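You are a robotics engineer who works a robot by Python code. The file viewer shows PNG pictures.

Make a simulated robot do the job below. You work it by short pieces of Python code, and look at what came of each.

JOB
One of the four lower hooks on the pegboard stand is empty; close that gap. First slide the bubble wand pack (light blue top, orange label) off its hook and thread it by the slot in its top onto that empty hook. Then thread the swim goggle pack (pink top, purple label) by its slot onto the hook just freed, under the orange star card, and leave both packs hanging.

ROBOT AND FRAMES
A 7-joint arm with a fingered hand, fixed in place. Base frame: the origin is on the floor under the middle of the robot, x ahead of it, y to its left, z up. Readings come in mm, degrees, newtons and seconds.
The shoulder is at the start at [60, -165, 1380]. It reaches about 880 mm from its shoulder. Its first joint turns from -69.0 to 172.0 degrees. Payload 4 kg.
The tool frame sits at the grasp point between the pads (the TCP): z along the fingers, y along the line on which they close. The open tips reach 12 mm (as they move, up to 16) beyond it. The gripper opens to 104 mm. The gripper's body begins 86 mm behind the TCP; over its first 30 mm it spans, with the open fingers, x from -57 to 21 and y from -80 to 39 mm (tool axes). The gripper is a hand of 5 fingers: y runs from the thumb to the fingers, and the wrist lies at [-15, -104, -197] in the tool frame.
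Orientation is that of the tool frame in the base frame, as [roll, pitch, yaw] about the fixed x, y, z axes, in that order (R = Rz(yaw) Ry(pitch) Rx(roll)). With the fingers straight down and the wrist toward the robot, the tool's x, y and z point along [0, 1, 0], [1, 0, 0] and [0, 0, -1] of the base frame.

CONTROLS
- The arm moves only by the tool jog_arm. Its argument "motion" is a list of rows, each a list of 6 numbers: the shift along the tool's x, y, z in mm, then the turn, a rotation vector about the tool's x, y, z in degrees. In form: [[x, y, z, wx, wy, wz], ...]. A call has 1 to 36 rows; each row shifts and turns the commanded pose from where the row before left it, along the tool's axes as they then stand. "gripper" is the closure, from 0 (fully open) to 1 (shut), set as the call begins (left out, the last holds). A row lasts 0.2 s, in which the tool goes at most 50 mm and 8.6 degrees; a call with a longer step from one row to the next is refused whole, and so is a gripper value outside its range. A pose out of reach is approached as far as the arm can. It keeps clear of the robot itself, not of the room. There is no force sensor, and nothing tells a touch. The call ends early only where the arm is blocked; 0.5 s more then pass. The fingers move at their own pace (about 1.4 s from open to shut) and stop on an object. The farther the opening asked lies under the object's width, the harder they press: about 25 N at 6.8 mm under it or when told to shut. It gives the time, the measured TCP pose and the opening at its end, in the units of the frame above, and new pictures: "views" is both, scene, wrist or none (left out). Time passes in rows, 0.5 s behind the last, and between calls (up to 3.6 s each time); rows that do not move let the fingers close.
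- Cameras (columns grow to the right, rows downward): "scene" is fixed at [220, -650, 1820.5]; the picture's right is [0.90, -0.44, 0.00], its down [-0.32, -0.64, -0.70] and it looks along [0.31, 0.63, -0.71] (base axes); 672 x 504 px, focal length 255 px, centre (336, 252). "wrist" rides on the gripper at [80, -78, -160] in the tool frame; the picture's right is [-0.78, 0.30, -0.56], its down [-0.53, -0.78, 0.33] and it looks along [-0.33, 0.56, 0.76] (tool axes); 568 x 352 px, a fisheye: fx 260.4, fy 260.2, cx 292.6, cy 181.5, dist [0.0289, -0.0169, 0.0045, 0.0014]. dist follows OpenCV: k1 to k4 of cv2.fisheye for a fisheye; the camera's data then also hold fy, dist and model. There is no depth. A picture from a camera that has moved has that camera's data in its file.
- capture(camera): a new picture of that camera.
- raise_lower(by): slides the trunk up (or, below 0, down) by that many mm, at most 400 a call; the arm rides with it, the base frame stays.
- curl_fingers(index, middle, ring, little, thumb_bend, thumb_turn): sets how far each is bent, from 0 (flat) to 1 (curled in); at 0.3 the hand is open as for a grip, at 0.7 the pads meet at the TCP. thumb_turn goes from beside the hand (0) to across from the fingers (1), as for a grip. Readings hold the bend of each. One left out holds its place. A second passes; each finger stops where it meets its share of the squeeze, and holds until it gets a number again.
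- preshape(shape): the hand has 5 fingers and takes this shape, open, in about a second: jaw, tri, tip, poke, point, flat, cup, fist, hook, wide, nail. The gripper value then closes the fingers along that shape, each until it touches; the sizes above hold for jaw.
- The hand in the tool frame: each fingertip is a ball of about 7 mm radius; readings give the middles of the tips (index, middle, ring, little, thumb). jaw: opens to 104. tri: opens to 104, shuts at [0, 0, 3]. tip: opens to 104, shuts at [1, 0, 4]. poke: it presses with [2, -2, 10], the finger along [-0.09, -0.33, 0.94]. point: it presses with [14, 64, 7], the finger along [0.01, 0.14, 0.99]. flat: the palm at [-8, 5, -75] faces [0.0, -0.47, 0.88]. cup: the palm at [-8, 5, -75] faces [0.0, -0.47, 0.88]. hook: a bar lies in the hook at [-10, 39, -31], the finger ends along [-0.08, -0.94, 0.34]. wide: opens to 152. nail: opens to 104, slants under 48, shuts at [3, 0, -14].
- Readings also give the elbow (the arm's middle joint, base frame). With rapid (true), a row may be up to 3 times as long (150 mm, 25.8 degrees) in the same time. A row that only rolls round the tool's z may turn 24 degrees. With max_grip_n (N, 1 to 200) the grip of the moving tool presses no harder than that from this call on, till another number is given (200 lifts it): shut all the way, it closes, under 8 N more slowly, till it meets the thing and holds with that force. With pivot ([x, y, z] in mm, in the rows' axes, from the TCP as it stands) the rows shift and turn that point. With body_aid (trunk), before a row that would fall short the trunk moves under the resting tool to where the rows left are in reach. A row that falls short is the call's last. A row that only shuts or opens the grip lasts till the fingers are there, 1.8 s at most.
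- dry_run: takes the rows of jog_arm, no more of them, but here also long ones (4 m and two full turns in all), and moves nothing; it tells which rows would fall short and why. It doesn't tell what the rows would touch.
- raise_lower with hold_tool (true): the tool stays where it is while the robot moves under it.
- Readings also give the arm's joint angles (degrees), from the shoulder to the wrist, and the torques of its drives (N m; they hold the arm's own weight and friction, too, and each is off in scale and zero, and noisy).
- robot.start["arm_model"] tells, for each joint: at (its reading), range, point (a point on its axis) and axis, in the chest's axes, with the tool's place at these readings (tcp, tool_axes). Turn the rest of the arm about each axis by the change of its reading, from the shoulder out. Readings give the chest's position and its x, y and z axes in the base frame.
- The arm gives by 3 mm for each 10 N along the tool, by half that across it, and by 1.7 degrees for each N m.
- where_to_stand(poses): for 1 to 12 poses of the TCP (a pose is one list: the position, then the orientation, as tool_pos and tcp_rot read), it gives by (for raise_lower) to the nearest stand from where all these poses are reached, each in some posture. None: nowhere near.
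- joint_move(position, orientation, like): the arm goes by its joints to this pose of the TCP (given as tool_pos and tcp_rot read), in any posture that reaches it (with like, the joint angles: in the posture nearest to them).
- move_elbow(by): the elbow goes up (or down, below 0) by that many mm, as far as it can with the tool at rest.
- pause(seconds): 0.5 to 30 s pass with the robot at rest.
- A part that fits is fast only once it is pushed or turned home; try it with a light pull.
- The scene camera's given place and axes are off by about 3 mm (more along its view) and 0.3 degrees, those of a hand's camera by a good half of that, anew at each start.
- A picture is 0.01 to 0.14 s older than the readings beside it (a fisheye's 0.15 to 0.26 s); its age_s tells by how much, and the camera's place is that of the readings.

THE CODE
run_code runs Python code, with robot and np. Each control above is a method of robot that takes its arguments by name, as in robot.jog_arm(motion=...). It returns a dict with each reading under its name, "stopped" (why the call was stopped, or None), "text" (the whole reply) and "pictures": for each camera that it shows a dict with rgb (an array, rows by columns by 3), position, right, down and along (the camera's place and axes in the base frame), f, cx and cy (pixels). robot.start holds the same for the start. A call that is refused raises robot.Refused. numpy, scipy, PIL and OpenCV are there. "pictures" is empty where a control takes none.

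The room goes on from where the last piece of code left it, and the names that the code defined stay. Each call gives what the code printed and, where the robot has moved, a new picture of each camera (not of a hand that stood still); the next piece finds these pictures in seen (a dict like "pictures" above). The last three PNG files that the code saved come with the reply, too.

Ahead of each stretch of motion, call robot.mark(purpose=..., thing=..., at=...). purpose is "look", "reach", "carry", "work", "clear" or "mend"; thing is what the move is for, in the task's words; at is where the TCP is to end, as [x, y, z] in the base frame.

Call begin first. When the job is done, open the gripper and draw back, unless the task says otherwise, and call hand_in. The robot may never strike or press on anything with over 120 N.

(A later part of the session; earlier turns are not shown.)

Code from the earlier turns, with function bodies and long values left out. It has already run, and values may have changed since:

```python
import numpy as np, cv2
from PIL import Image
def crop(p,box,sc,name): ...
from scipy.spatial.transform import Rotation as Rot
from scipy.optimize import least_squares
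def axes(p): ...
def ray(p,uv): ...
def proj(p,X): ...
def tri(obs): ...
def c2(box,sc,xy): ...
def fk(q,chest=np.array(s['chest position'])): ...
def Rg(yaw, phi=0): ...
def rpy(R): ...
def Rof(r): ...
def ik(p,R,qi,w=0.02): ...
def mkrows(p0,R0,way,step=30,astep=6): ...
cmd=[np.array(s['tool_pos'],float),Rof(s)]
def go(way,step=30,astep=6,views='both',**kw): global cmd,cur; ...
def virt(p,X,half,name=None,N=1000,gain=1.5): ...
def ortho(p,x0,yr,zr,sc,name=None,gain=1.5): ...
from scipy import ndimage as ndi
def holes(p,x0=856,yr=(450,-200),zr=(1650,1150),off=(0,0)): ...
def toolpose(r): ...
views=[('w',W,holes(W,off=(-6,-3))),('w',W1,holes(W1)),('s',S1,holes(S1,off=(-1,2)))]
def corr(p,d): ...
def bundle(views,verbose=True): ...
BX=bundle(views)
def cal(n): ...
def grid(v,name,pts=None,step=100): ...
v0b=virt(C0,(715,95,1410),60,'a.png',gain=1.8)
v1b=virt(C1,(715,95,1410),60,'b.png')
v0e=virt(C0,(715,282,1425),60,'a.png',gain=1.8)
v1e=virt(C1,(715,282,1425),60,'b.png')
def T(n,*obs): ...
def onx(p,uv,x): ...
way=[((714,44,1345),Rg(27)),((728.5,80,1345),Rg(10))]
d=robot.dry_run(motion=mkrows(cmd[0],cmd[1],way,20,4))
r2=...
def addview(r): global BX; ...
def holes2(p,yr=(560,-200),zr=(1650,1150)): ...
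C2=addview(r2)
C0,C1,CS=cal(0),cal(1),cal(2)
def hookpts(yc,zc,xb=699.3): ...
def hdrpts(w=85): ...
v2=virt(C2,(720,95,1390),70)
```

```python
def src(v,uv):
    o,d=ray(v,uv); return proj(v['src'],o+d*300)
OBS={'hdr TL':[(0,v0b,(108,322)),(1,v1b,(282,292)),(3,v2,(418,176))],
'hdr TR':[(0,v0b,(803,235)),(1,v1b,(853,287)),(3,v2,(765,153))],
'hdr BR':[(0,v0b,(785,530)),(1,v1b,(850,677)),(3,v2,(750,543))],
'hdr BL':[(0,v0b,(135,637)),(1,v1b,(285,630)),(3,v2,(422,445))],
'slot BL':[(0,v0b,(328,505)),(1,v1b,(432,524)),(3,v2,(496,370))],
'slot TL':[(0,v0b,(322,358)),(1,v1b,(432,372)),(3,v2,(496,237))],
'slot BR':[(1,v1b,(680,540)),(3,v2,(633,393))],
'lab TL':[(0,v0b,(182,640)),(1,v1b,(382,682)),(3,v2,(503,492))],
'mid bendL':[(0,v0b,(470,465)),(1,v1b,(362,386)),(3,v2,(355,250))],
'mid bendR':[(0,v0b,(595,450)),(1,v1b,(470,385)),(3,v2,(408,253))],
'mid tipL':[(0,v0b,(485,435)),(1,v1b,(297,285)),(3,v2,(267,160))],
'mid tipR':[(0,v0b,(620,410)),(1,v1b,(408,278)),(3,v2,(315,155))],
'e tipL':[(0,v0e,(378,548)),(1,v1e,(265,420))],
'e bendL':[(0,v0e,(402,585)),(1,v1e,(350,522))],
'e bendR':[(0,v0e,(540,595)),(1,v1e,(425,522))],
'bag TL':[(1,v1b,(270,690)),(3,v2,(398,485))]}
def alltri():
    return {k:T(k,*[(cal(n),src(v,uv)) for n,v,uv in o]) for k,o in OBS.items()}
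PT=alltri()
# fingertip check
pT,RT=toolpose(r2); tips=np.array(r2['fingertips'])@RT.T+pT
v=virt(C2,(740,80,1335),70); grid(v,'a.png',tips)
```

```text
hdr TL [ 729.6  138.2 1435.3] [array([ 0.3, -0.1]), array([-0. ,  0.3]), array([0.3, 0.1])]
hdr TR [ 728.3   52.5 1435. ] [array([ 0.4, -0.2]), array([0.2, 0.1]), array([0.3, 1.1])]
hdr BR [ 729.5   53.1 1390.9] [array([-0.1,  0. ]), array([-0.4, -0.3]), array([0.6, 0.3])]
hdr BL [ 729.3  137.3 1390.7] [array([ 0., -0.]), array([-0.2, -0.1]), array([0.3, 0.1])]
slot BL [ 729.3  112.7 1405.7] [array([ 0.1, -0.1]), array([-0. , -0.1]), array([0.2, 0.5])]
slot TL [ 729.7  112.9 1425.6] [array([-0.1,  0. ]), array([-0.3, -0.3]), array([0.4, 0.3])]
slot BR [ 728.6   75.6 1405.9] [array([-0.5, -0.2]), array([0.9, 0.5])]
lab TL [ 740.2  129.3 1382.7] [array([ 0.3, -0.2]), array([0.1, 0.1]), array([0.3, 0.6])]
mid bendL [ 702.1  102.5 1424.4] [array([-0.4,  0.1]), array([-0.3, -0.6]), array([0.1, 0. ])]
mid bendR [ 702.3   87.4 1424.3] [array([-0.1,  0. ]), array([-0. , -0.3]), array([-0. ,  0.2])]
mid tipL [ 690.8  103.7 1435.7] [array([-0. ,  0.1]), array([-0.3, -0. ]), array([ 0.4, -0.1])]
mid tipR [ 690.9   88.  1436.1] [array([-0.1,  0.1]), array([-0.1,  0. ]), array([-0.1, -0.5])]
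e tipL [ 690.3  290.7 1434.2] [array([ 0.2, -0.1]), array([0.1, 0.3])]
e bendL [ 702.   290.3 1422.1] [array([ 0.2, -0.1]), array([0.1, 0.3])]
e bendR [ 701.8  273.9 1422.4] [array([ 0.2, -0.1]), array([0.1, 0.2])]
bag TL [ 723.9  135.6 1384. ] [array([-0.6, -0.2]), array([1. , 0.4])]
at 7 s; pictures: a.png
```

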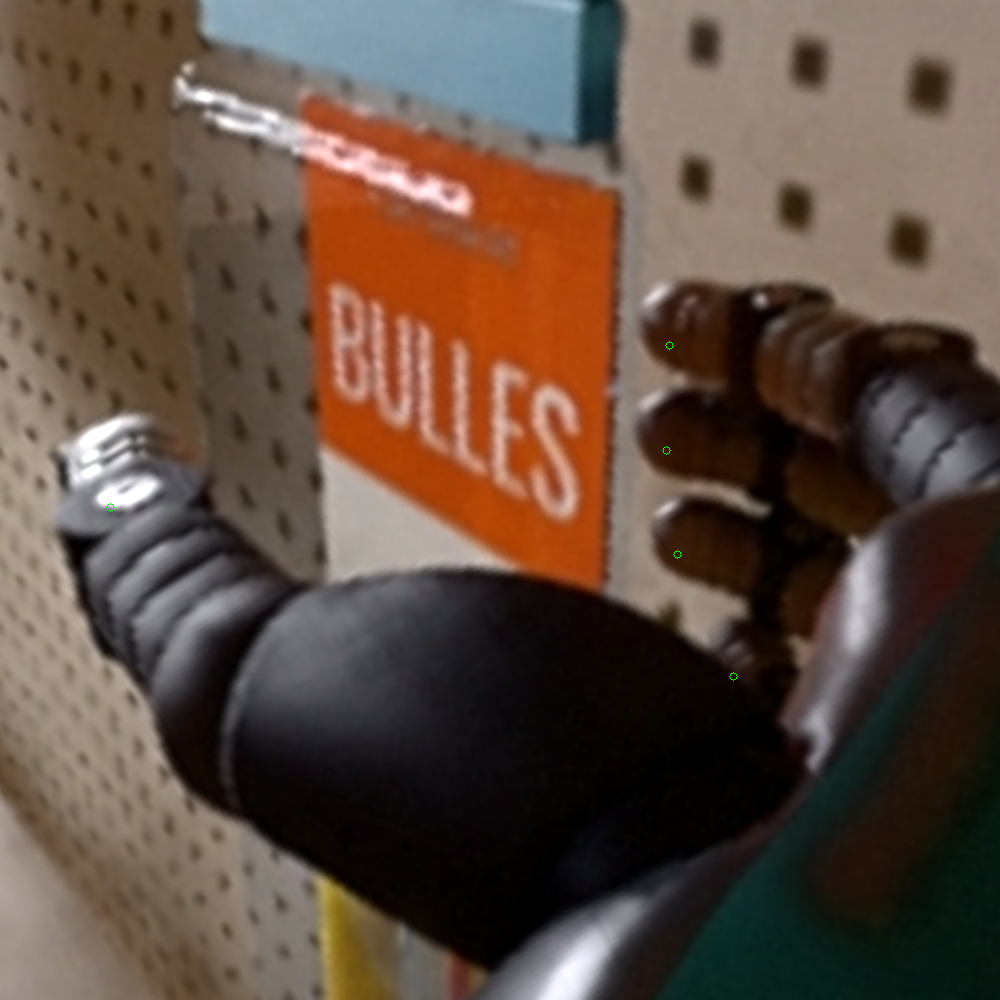

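```python
robot.mark(purpose='reach',thing='bubble wand pack',at=[728.5,80,1345])
r3=robot.jog_arm(motion=[[0,0,0,0,0,0]],gripper=1.0,max_grip_n=15,views='both'); cur=r3; print(r3['text'])
def calw(r):
    # wrist camera of this reading, refined on the board's holes
    p=corr(r['pictures']['wrist'],BX[6:12]); h=holes2(p)
    ks=np.array(list(h.keys())); uv=np.array(list(h.values())); x0,y0,z0,py,pz,yaw=BX[:6]
    Y=y0-py*ks[:,0]; X=np.stack([x0+np.radians(yaw)*(Y-100),Y,z0+pz*ks[:,1]],1)
    f=lambda d: np.r_[(proj(corr(p,d),X)-uv).ravel()/0.7,d/np.array([1,1,1,.15,.15,.15])]
    d=least_squares(f,np.zeros(6),loss='soft_l1').x
    with np.printoptions(precision=2): print('holes',len(h),d)
    return corr(p,d)
C3=calw(r3)
v3=virt(C3,(720,95,1390),70); grid(v3,'a.png',np.array([PT[k] for k in PT]))
```

```text
time_s: 9.6
tool_pos: [728.9, 81.7, 1345.4]
tcp_rot: [60.6, -89.8, -160.5]
opening: 17.0
shape: jaw
bend: [0.65, 0.66, 0.66, 0.68, 0.61, 1.0]
fingertips: [[6.0, 14.6, 3.7], [-11.5, 12.9, 4.0], [-27.7, 11.3, 1.2], [-42.3, 11.0, -12.4], [0.4, -22.1, 3.0]]
joint angles: [77.1, 29.7, -77.4, 79.2, 24.7, -6.0, 142.7]
joint torques: [21.05, -0.45, 7.15, 1.46, -0.22, 0.66, 0.08]
elbow: [357.9, -315.9, 1315.1]
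joints allow a turn about the tool's z of: [20.0, -80.0]
trunk travel left (down, up): [-875.0, 35.0]
chest position: [4.6, -3.2, 1377.9]
chest axes: [[1.0, 0.0, -0.0034], [0.0, 1.0, 0.0019], [0.0034, -0.0019, 1.0]]
holes 81 [ 0.23 -0.56 -0.75 -0.1  -0.    0.06]
at 10 s; pictures: scene, wrist, a.png
```

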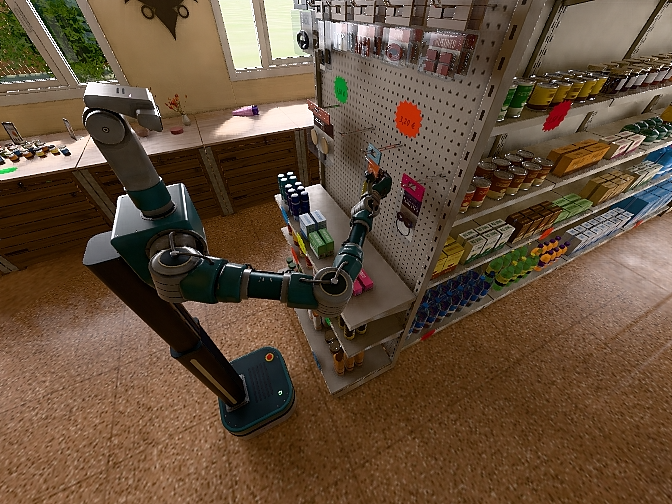

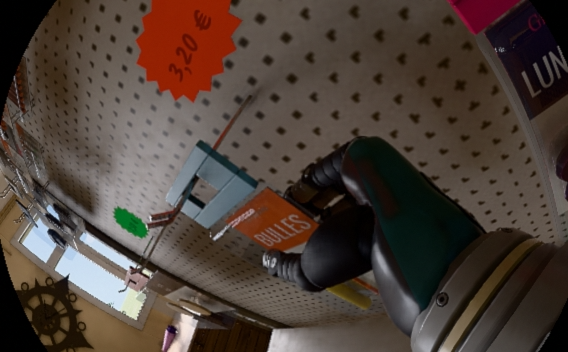

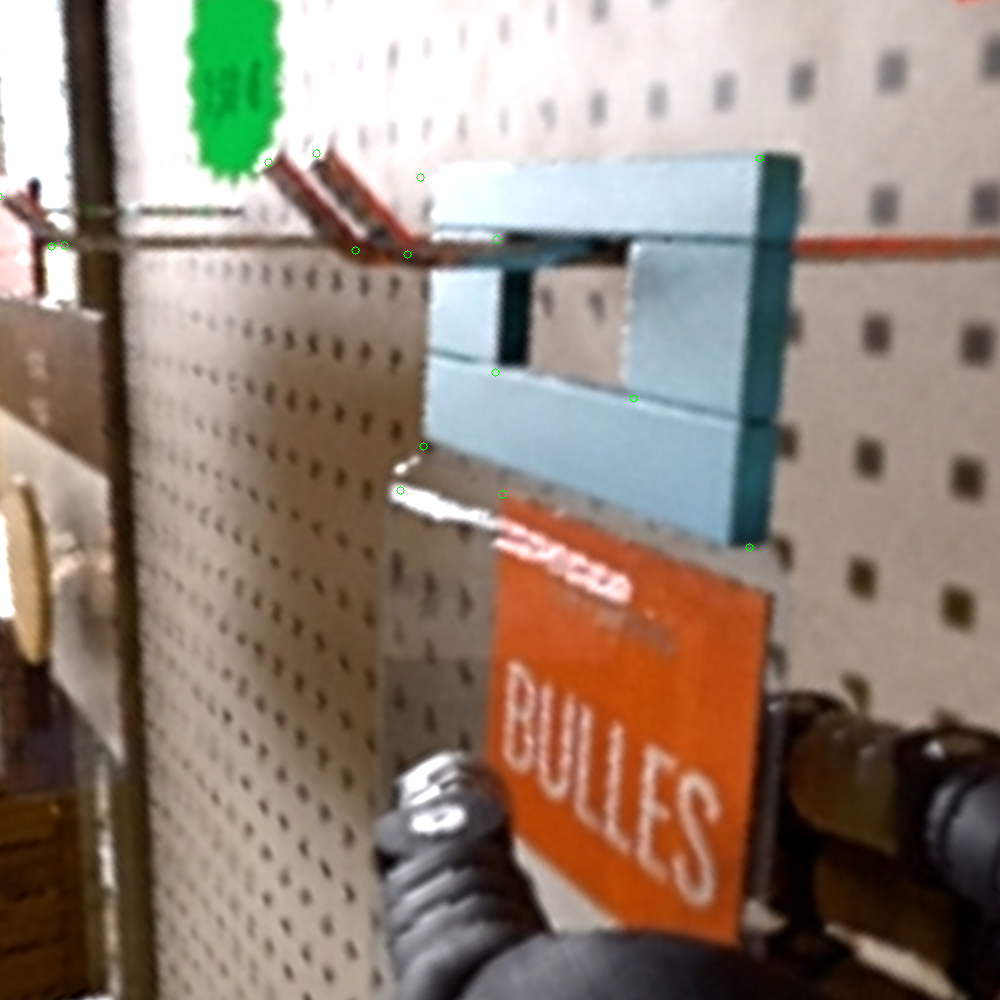

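```python
def model(w=85,t=5):
    h=-t/2
    return {'TL':(h,w/2,19.5),'TR':(h,-w/2,19.5),'BR':(h,-w/2,-24.9),'BL':(h,w/2,-24.9),'sTL':(h,18.2,10),'sTR':(h,-18.2,10),'sBR':(h,-18.2,-10),'sBL':(h,18.2,-10)}
MB=model(); O_B=np.array([731.6,95.0,1415.7]); MB['labTL']=tuple(PT['lab TL']-O_B)
print('label corners at start',[onx(cal(3),src(v2,uv),740.2)-O_B for uv in [(503,492),(787,588),(503,808)]])
MB['labTR']=tuple(onx(cal(3),src(v2,(787,588)),740.2)-O_B); MB['labBL']=tuple(onx(cal(3),src(v2,(503,808)),740.2)-O_B)
def fitpack(v,obs,M,p0,R0=np.eye(3),extra=None):
    ks=list(obs); Xm=np.array([M[k] for k in ks]); uv=np.array([obs[k] for k in ks],float)
    def f(x):
        R=Rot.from_rotvec(np.radians(x[3:])).as_matrix()@R0
        r=[(proj(v,Xm@R.T+p0+x[:3])-uv).ravel()/3,x[:3]/20,x[3:]/20]
        if extra: r.append(extra(p0+x[:3],R))
        return np.concatenate(r)
    r=least_squares(f,np.zeros(6)); x=r.x
    R=Rot.from_rotvec(np.radians(x[3:])).as_matrix()@R0
    sd=np.sqrt(np.diag(np.linalg.inv(r.jac.T@r.jac)))
    print('slot',p0+x[:3],'rot',Rot.from_matrix(R).as_rotvec(degrees=True),'rms px',round(np.sqrt((r.fun[:2*len(ks)]**2).mean())*3,1),'sd',sd)
    return p0+x[:3],R
fitpack(v2,{'TL':(418,176),'TR':(765,153),'BR':(750,543),'BL':(422,445),'sBL':(496,370),'sTL':(496,237),'sBR':(633,393),'sTR':(635,240),'labTL':(503,492),'labTR':(787,588)},MB,O_B)
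pb,Rb=fitpack(v3,{'TL':(435,172),'TR':(760,153),'BR':(731,545),'BL':(425,440),'sBL':(497,365),'sTL':(503,233),'sBR':(624,391),'sTR':(632,238),'labTL':(500,494),'labTR':(770,595)},MB,O_B)
print('pinch in pack frame',Rb.T@(np.array(r3['tool_pos'])-pb))
```

```text
label corners at start [array([  8.6,  33.7, -32.5]), array([  8.6, -36.8, -32.5]), array([  8.6,  33.7, -89.9])]
slot [ 732.2   95.5 1416. ] rot [-0.1  0.2 -0.3] rms px 1.5 sd [0.6 0.9 0.2 0.2 0.5 0.3]
slot [ 732.    95.1 1416.3] rot [ 0.3  3.  -2.4] rms px 1.8 sd [0.6 0.9 0.2 0.2 0.4 0.3]
pinch in pack frame [  1.2 -13.8 -70.8]
at 10 s; pictures: none, as the robot has not moved
```

```python
off=cmd[0]-pb   # commanded TCP minus slot centre
Rh=cmd[1]
sl=[(728,95.2,1422),(716,95.3,1424.3),(705,95.3,1425.5),(697,95.4,1430),(689,95.5,1435),(679,95.5,1437),(668,95.5,1437)]
robot.mark(purpose='work',thing='bubble wand pack, slide off its hook',at=[float(x) for x in np.array(sl[-1])+off])
r4=go([(np.array(q)+off,Rh) for q in sl],step=8)
C4=calw(r4); v4=virt(C4,(680,95,1410),70); grid(v4,'a.png',np.array(list(MB.values()))@Rb.T+sl[-1])
```

```text
time_s: 12.6
tool_pos: [663.0, 81.9, 1366.4]
tcp_rot: [69.7, -89.7, -169.7]
opening: 15.0
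shape: jaw
bend: [0.65, 0.66, 0.67, 0.69, 0.61, 1.0]
fingertips: [[6.0, 14.6, 3.7], [-10.0, 12.5, 3.9], [-26.6, 11.2, 1.2], [-42.3, 11.0, -12.4], [-0.4, -21.8, 2.7]]
joint angles: [72.3, 35.6, -70.8, 96.6, 20.2, -17.4, 144.8]
joint torques: [20.23, -0.16, 7.2, 1.47, -0.31, 0.67, 0.09]
elbow: [337.9, -347.3, 1301.8]
joints allow a turn about the tool's z of: [160.0, -140.0]
trunk travel left (down, up): [-875.0, 35.0]
chest position: [3.6, -3.1, 1381.1]
chest axes: [[1.0, 0.0, -0.003], [0.0, 1.0, 0.0021], [0.003, -0.0021, 1.0]]
err [-1.5  1.5  0.7] [ 0.1 -0.3 -0. ]
holes 95 [-0.19 -3.12  1.46 -0.07  0.04 -0.05]
at 13 s; pictures: scene, wrist, a.png
```

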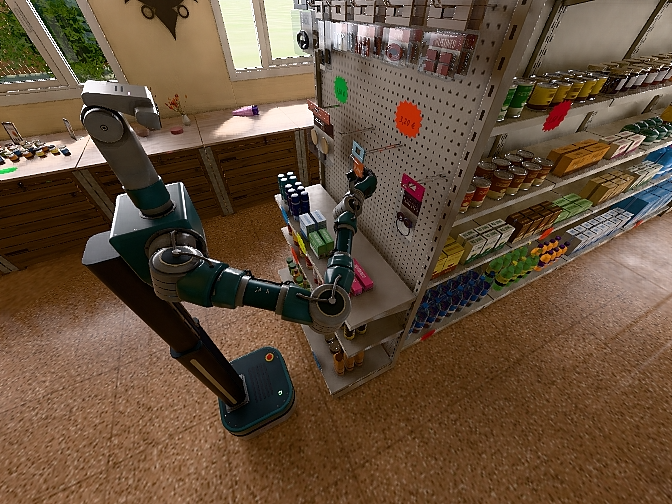

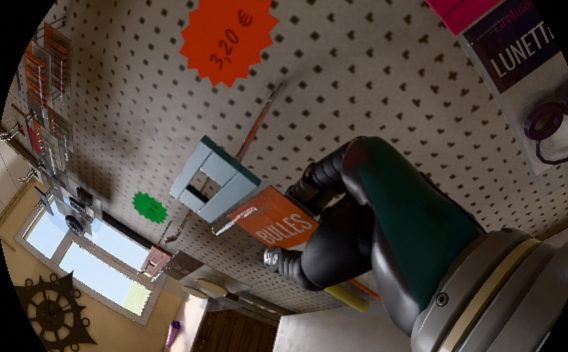

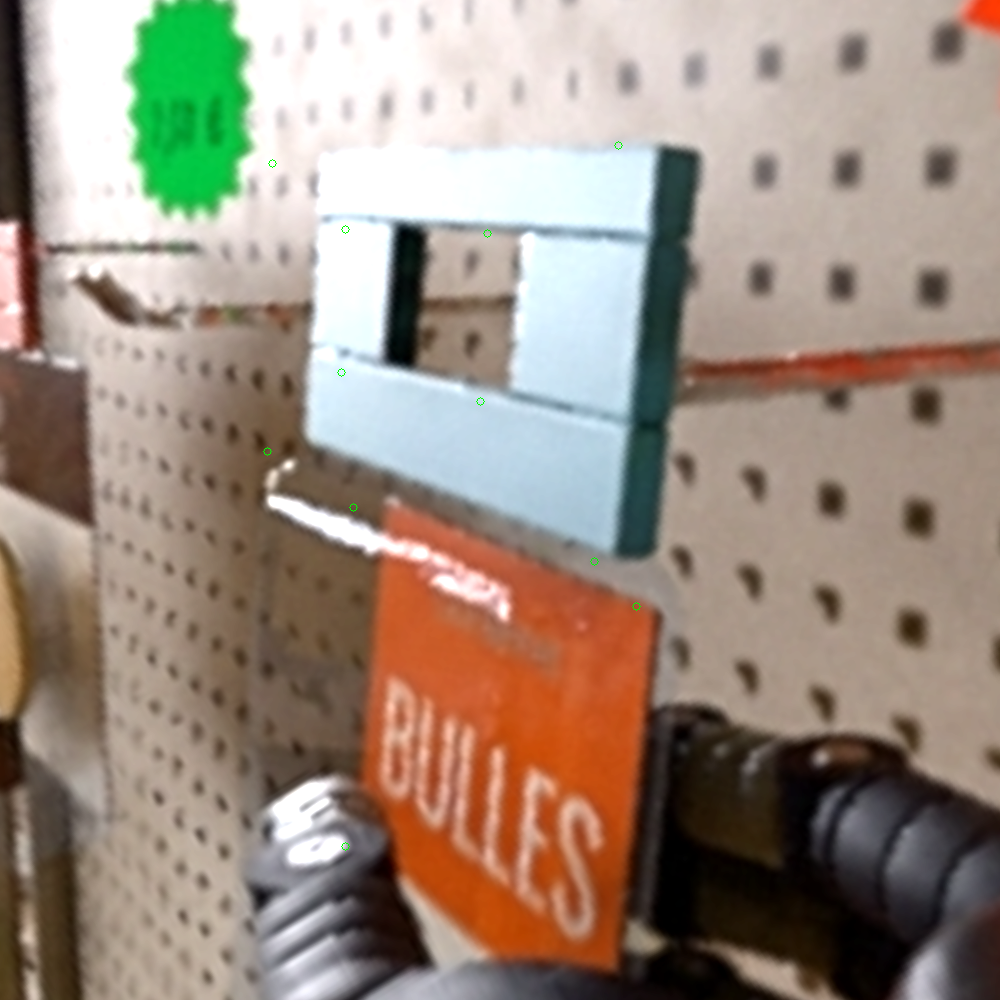

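```python
def snap():
    r=robot.capture(camera='wrist'); return r
c4=snap(); print(c4['text']); print(c4.keys())
C4=calw(c4); v4=virt(C4,(680,95,1410),70); grid(v4,'a.png',np.array(list(MB.values()))@Rb.T+sl[-1])
print(c4['pictures']['wrist']['position'],r4['pictures']['wrist']['position'],seen['wrist']['position'],seen['wrist']['age_s'])
```

```text
taken
dict_keys(['stopped', 'text', 'taken', 'pictures'])
holes 95 [-0.18 -3.12  1.45 -0.07  0.04 -0.05]
[ 558.4  -61.9 1446.8] [ 558.4  -61.9 1446.8] [ 558.4  -61.9 1446.8] 0.226
at 13 s; pictures: a.png
```

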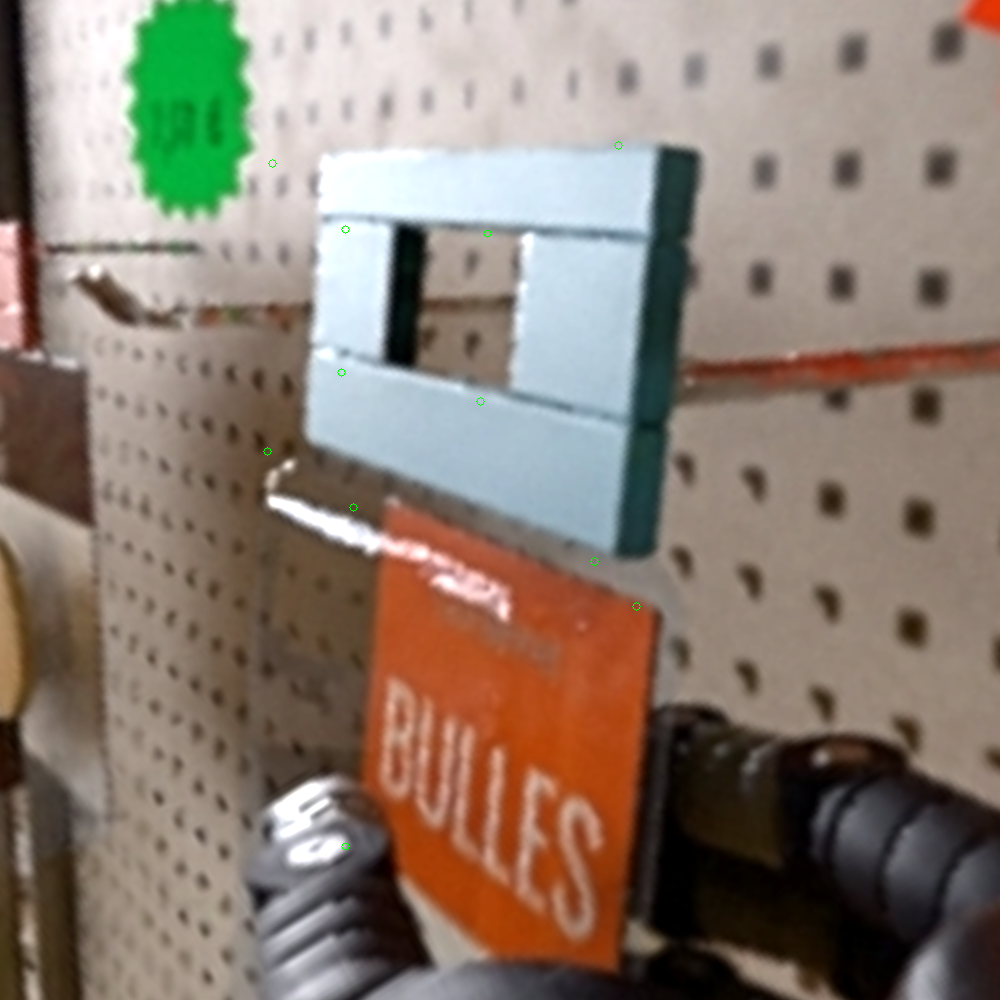

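```python
pb4,Rb4=fitpack(v4,{'TL':(321,155),'TR':(657,146),'BR':(616,556),'BL':(305,438),'sBL':(386,363),'sTL':(393,221),'sBR':(512,391),'sTR':(523,230),'labTL':(386,500),'labTR':(660,607)},MB,np.array(sl[-1]))
print('pinch in pack frame',Rb4.T@(np.array(r4['tool_pos'])-pb4))
HE=np.array([(690.5,290.3,1434.3),(702,290.3,1422.3),(730,290.3,1422.3),(690.5,274.2,1434.3),(702,274.2,1422.3),(730,274.2,1422.3)])
v=virt(C4,(700,282,1425),45); grid(v,'a.png',HE)
```

```text
slot [ 673.3   94.1 1437.7] rot [ 1.3  4.8 -4.9] rms px 2.2 sd [0.6 0.8 0.2 0.2 0.4 0.3]
pinch in pack frame [ -3.2 -14.4 -71.5]
at 13 s; pictures: a.png
```

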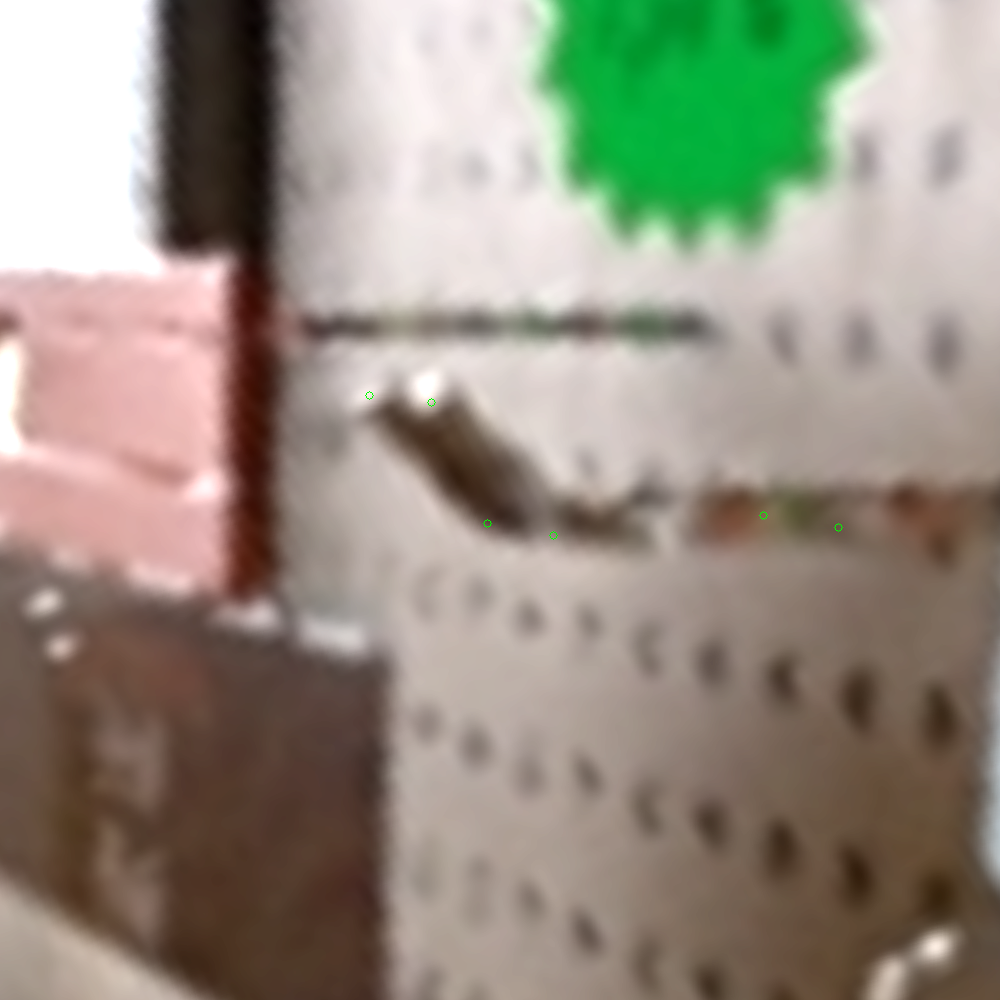

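```python
def grasp_rel(pb,Rb): return cmd[1].T@(pb-cmd[0]), cmd[1].T@Rb
gs,gR=grasp_rel(pb4,Rb4)
def pose_for(slot,Rp):
    R=Rp@gR.T; return np.array(slot,float)-R@gs,R
Rz=lambda a: Rot.from_euler('z',a,degrees=True).as_matrix()
from scipy.spatial.transform import Slerp
def mid(Ra,Rb_,t): return Ra@Rot.from_rotvec(Rot.from_matrix(Ra.T@Rb_).as_rotvec()*t).as_matrix()
Rp=Rz(-4.9)
way=[pose_for((668,115,1437),mid(Rb4,Rp,.15)),pose_for((666,235,1435),mid(Rb4,Rp,.9)),pose_for((669,270,1434),Rp),pose_for((676,282.2,1434),Rp)]
d=robot.dry_run(motion=mkrows(cmd[0],cmd[1],way,22,4)); print(d['text'])
if 'every row is in reach' in d['text']:
    robot.mark(purpose='carry',thing='bubble wand pack, to the empty hook',at=[float(x) for x in way[-1][0]])
    r5=go(way,step=22,astep=4)
    C5=calw(snap()); v5=virt(C5,(685,282,1415),60); grid(v5,'a.png',np.r_[HE,np.array(list(MB.values()))@Rp.T+(676,282.2,1434)])
```

```text
every row is in reach
fingertips at the last pose, as now bent (base frame): [[687.0, 269.0, 1370.0], [687.0, 269.0, 1354.0], [686.0, 266.0, 1337.0], [685.0, 253.0, 1321.0], [652.0, 274.0, 1361.0]]
time_s: 15.8
tool_pos: [671.4, 267.1, 1362.8]
tcp_rot: [96.3, -85.0, 163.8]
opening: 15.1
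shape: jaw
bend: [0.65, 0.66, 0.67, 0.69, 0.6, 1.0]
fingertips: [[6.0, 14.6, 3.7], [-11.0, 12.9, 4.4], [-27.5, 11.3, 0.0], [-42.3, 11.0, -12.4], [0.1, -21.3, 2.1]]
joint angles: [69.4, 5.9, -66.6, 78.1, 2.9, -24.5, 143.9]
joint torques: [21.05, -2.29, 6.17, 3.36, -0.49, 0.59, 0.08]
elbow: [379.3, -183.5, 1265.8]
joints allow a turn about the tool's z of: [120.0, -90.0]
trunk travel left (down, up): [-875.0, 35.0]
chest position: [4.2, -2.0, 1380.4]
chest axes: [[1.0, 0.0, -0.0034], [0.0, 1.0, 0.0008], [0.0034, -0.0008, 1.0]]
err [-1.8  0.5  0.8] [ 0.1 -0.1  0.1]
holes 132 [ 0.31 -1.91  1.08 -0.51 -0.11 -0.06]
at 16 s; pictures: scene, wrist, a.png
```

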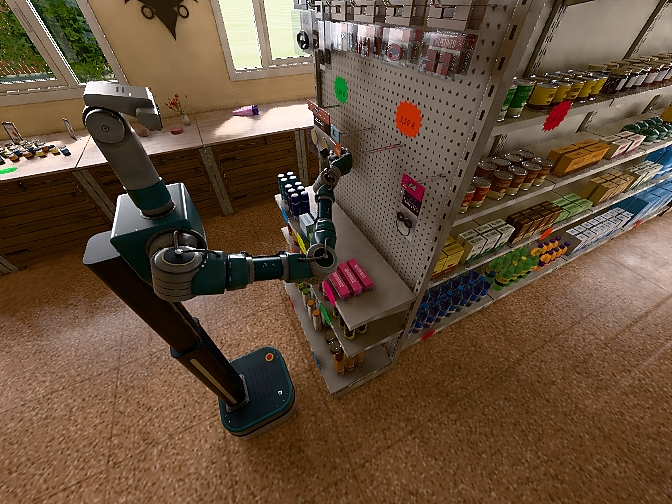

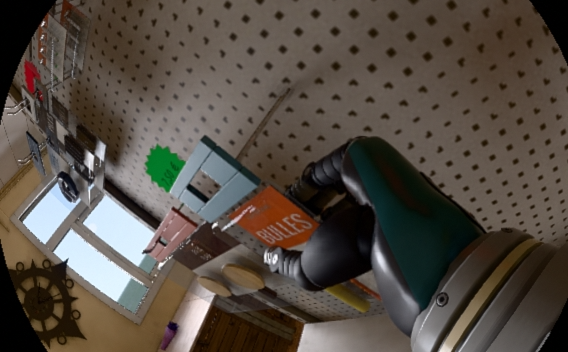

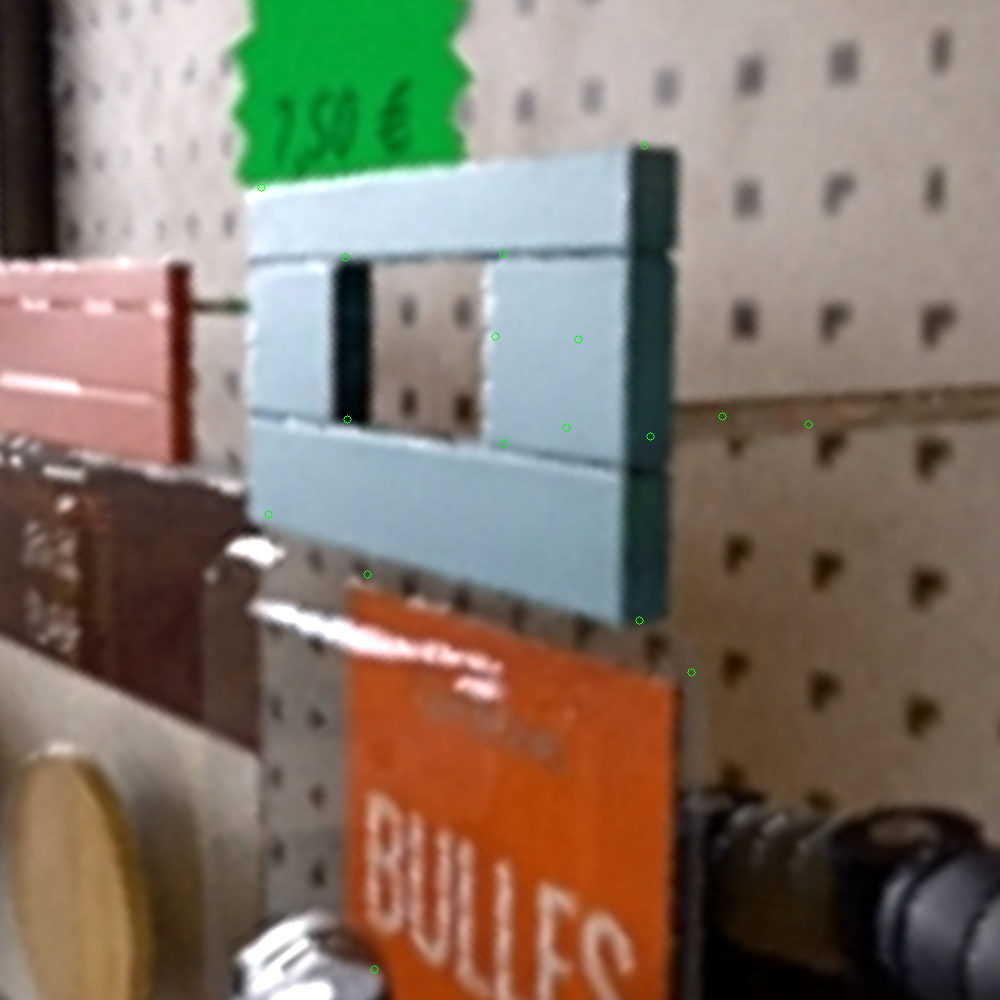

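```python
pb5,Rb5=fitpack(v5,{'TL':(246,192),'TR':(632,146),'BR':(621,626),'BL':(251,522),'sBL':(334,421),'sTL':(334,259),'sBR':(487,443),'sTR':(488,256),'labTL':(350,581),'labTR':(675,681)},MB,np.array([676,282.2,1434]))
v=virt(C5,(790,282,1422),75); grid(v,'a.png',np.array([(x,y,1422.3) for x in (730,760,790,820,852.9) for y in (290.3,274.2)]))
im=ortho(C5,BX[0],(560,0),(1650,1250),2)
for i in range(-16,4):
    for j in range(-6,8):
        cv2.circle(im,(int(round((560-(BX[1]-BX[3]*i))*2)),int(round((1650-(BX[2]+BX[4]*j))*2))),2,(0,255,0),-1)
Image.fromarray(im).save('b.png')
```

```text
slot [ 673.8  281.9 1433.6] rot [-0.2  1.  -4.7] rms px 1.8 sd [0.5 0.7 0.1 0.2 0.4 0.3]
at 16 s; pictures: a.png, b.png
```

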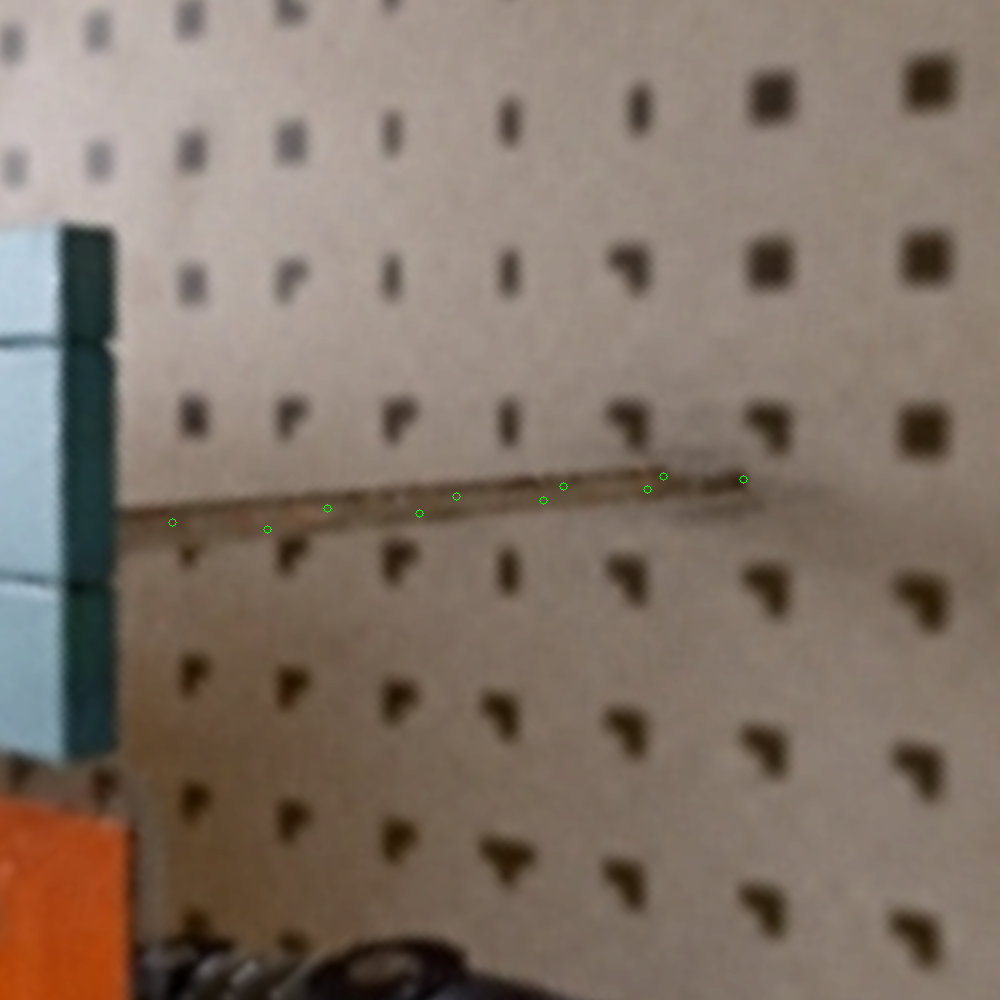

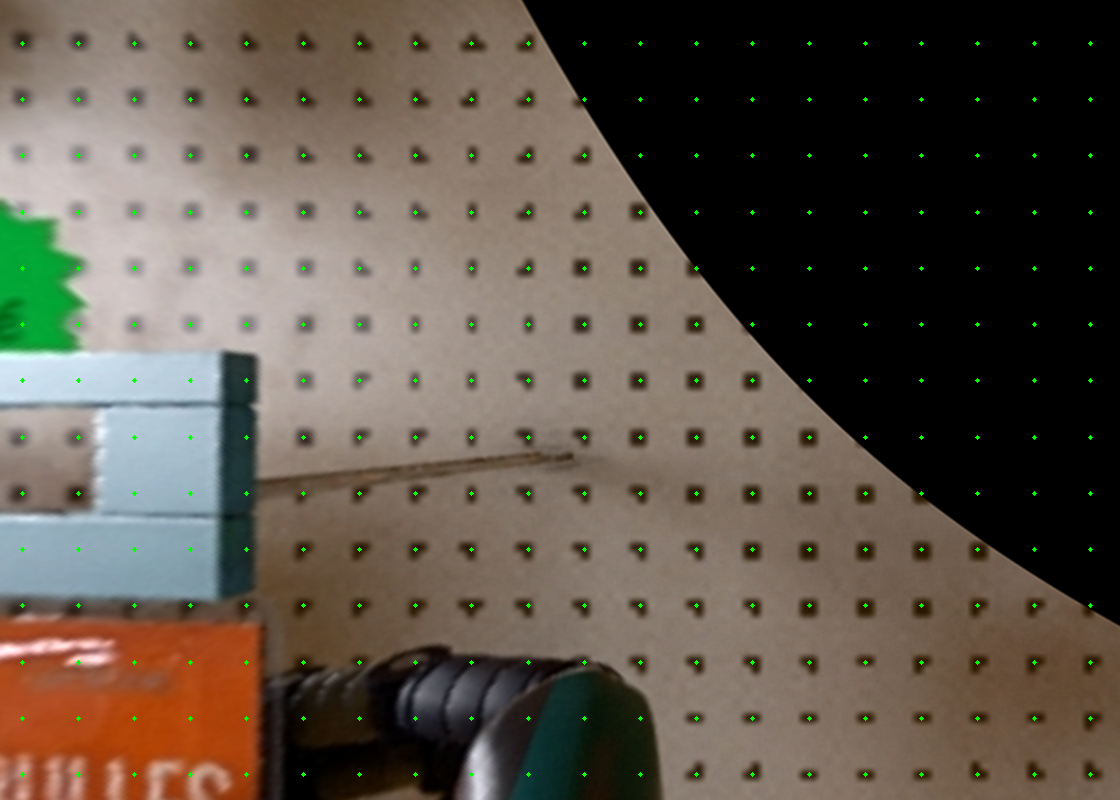

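```python
off=cmd[0]-pb5; Rh=cmd[1]
sl=[(688,282.2,1434),(697,282.2,1429)]
robot.mark(purpose='work',thing='bubble wand pack, thread onto the empty hook',at=[float(x) for x in np.array(sl[-1])+off])
r6=go([(np.array(q)+off,Rh) for q in sl],step=6)
C6=calw(snap()); v6=virt(C6,(700,282,1415),60); grid(v6,'a.png',np.r_[HE,np.array(list(MB.values()))@Rb5.T+sl[-1]])
```

```text
time_s: 17.1
tool_pos: [695.0, 268.4, 1357.8]
tcp_rot: [97.3, -84.9, 162.8]
opening: 15.3
shape: jaw
bend: [0.65, 0.66, 0.67, 0.68, 0.6, 1.0]
fingertips: [[6.0, 13.5, 4.0], [-11.0, 12.9, 4.4], [-28.0, 11.8, 0.4], [-42.3, 11.0, -12.4], [-0.5, -21.9, 2.5]]
joint angles: [70.5, 4.0, -66.7, 71.2, 4.2, -19.7, 142.8]
joint torques: [21.31, -2.97, 6.35, 3.32, -0.54, 0.57, 0.08]
elbow: [386.5, -170.8, 1275.4]
joints allow a turn about the tool's z of: [100.0, -70.0]
trunk travel left (down, up): [-875.0, 35.0]
chest position: [4.4, -1.7, 1380.4]
chest axes: [[1.0, 0.0, -0.0035], [0.0, 1.0, 0.0006], [0.0035, -0.0006, 1.0]]
err [-1.4  1.5  0.5] [-0.  -0.1  0.1]
holes 113 [ 0.7  -1.39 -1.93 -0.35 -0.03 -0.03]
at 17 s; pictures: scene, wrist, a.png
```

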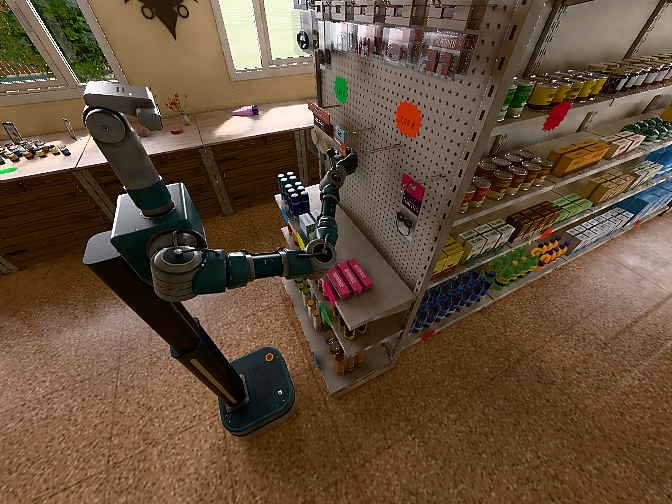

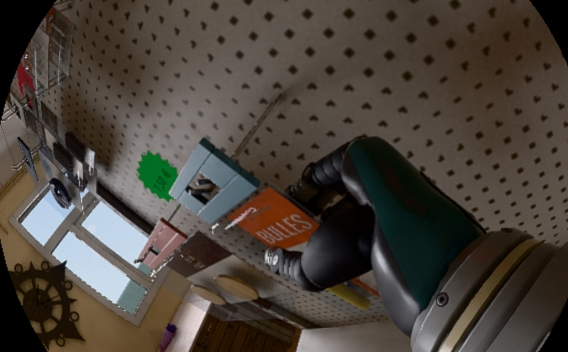

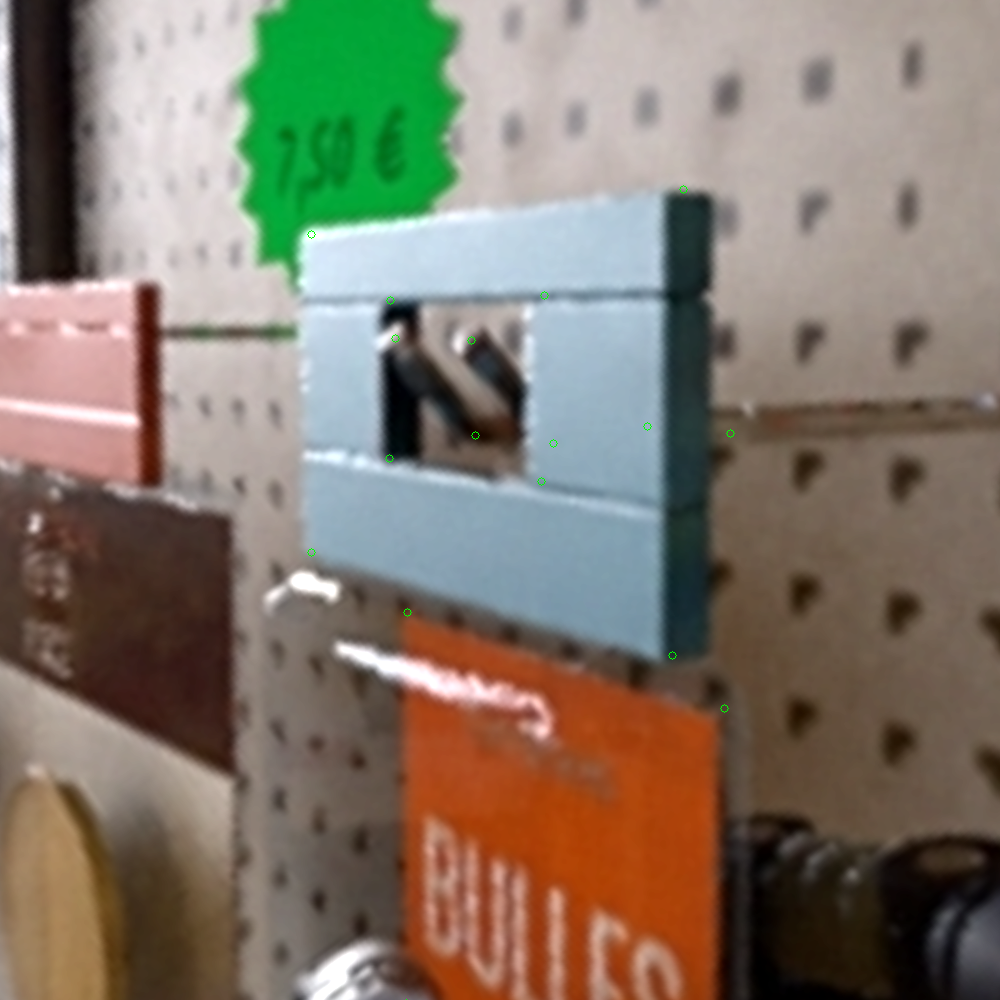

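```python
sl=[(706,282.2,1424),(720,282.2,1422.5),(738,282.2,1421),(744,282.2,1415.3)]
robot.mark(purpose='work',thing='bubble wand pack, thread onto the empty hook',at=[float(x) for x in np.array(sl[-1])+off])
r7=go([(np.array(q)+off,Rh) for q in sl],step=9)
C7=calw(snap()); v7=virt(C7,(730,282,1405),60); grid(v7,'a.png',np.r_[HE,np.array(list(MB.values()))@Rb5.T+sl[-1]])
```

```text
time_s: 19.5
tool_pos: [743.9, 267.5, 1345.5]
tcp_rot: [96.1, -84.9, 163.9]
opening: 15.7
shape: jaw
bend: [0.65, 0.66, 0.67, 0.69, 0.6, 1.0]
fingertips: [[6.0, 13.5, 4.0], [-11.0, 12.9, 4.4], [-26.9, 11.0, 0.0], [-42.3, 11.0, -12.4], [-0.5, -21.9, 2.5]]
joint angles: [73.4, -0.7, -67.8, 54.9, 7.1, -8.8, 141.1]
joint torques: [21.84, -2.4, 4.49, 2.31, -0.26, 0.33, 0.04]
elbow: [387.7, -142.8, 1289.0]
joints allow a turn about the tool's z of: [20.0, -50.0]
trunk travel left (down, up): [-875.0, 35.0]
chest position: [4.0, -1.6, 1380.4]
chest axes: [[1.0, 0.0001, -0.0032], [-0.0001, 1.0, 0.0005], [0.0032, -0.0005, 1.0]]
err [0.5 0.6 1.9] [ 0.1 -0.2 -0. ]
holes 86 [ 0.31 -0.86  0.39 -0.16 -0.1  -0.12]
at 20 s; pictures: scene, wrist, a.png
```

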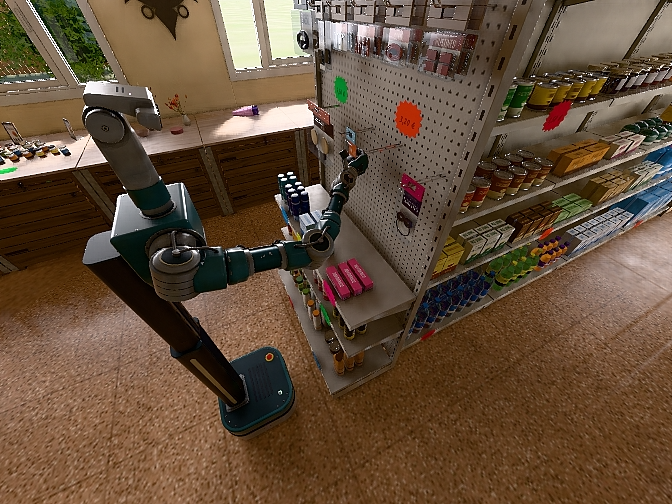

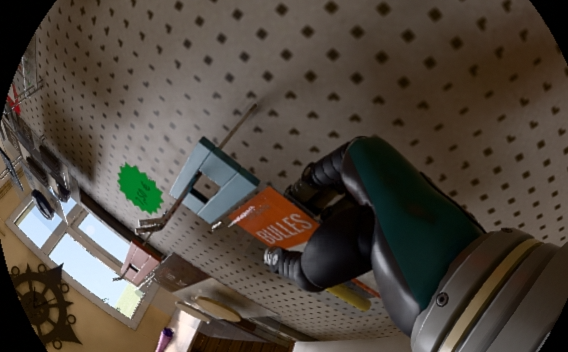

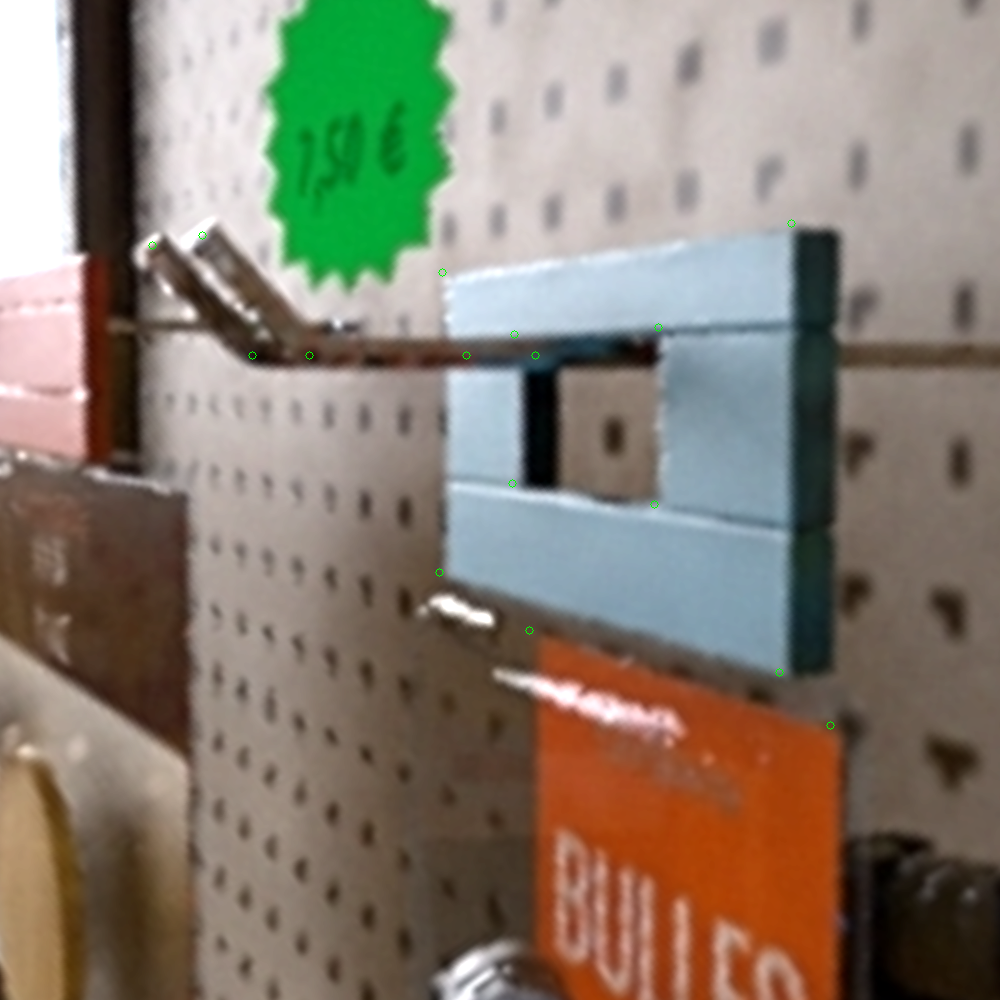

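```python
C0,C1,CS,C2=cal(0),cal(1),cal(2),cal(3)
g1=virt(C1,(730,-135,1390),75,'a.png'); gs_=virt(CS,(730,-135,1390),75,'b.png'); g4=virt(C4,(730,-120,1380),75,'c.png')
```

```text
at 20 s; pictures: a.png, b.png, c.png
```

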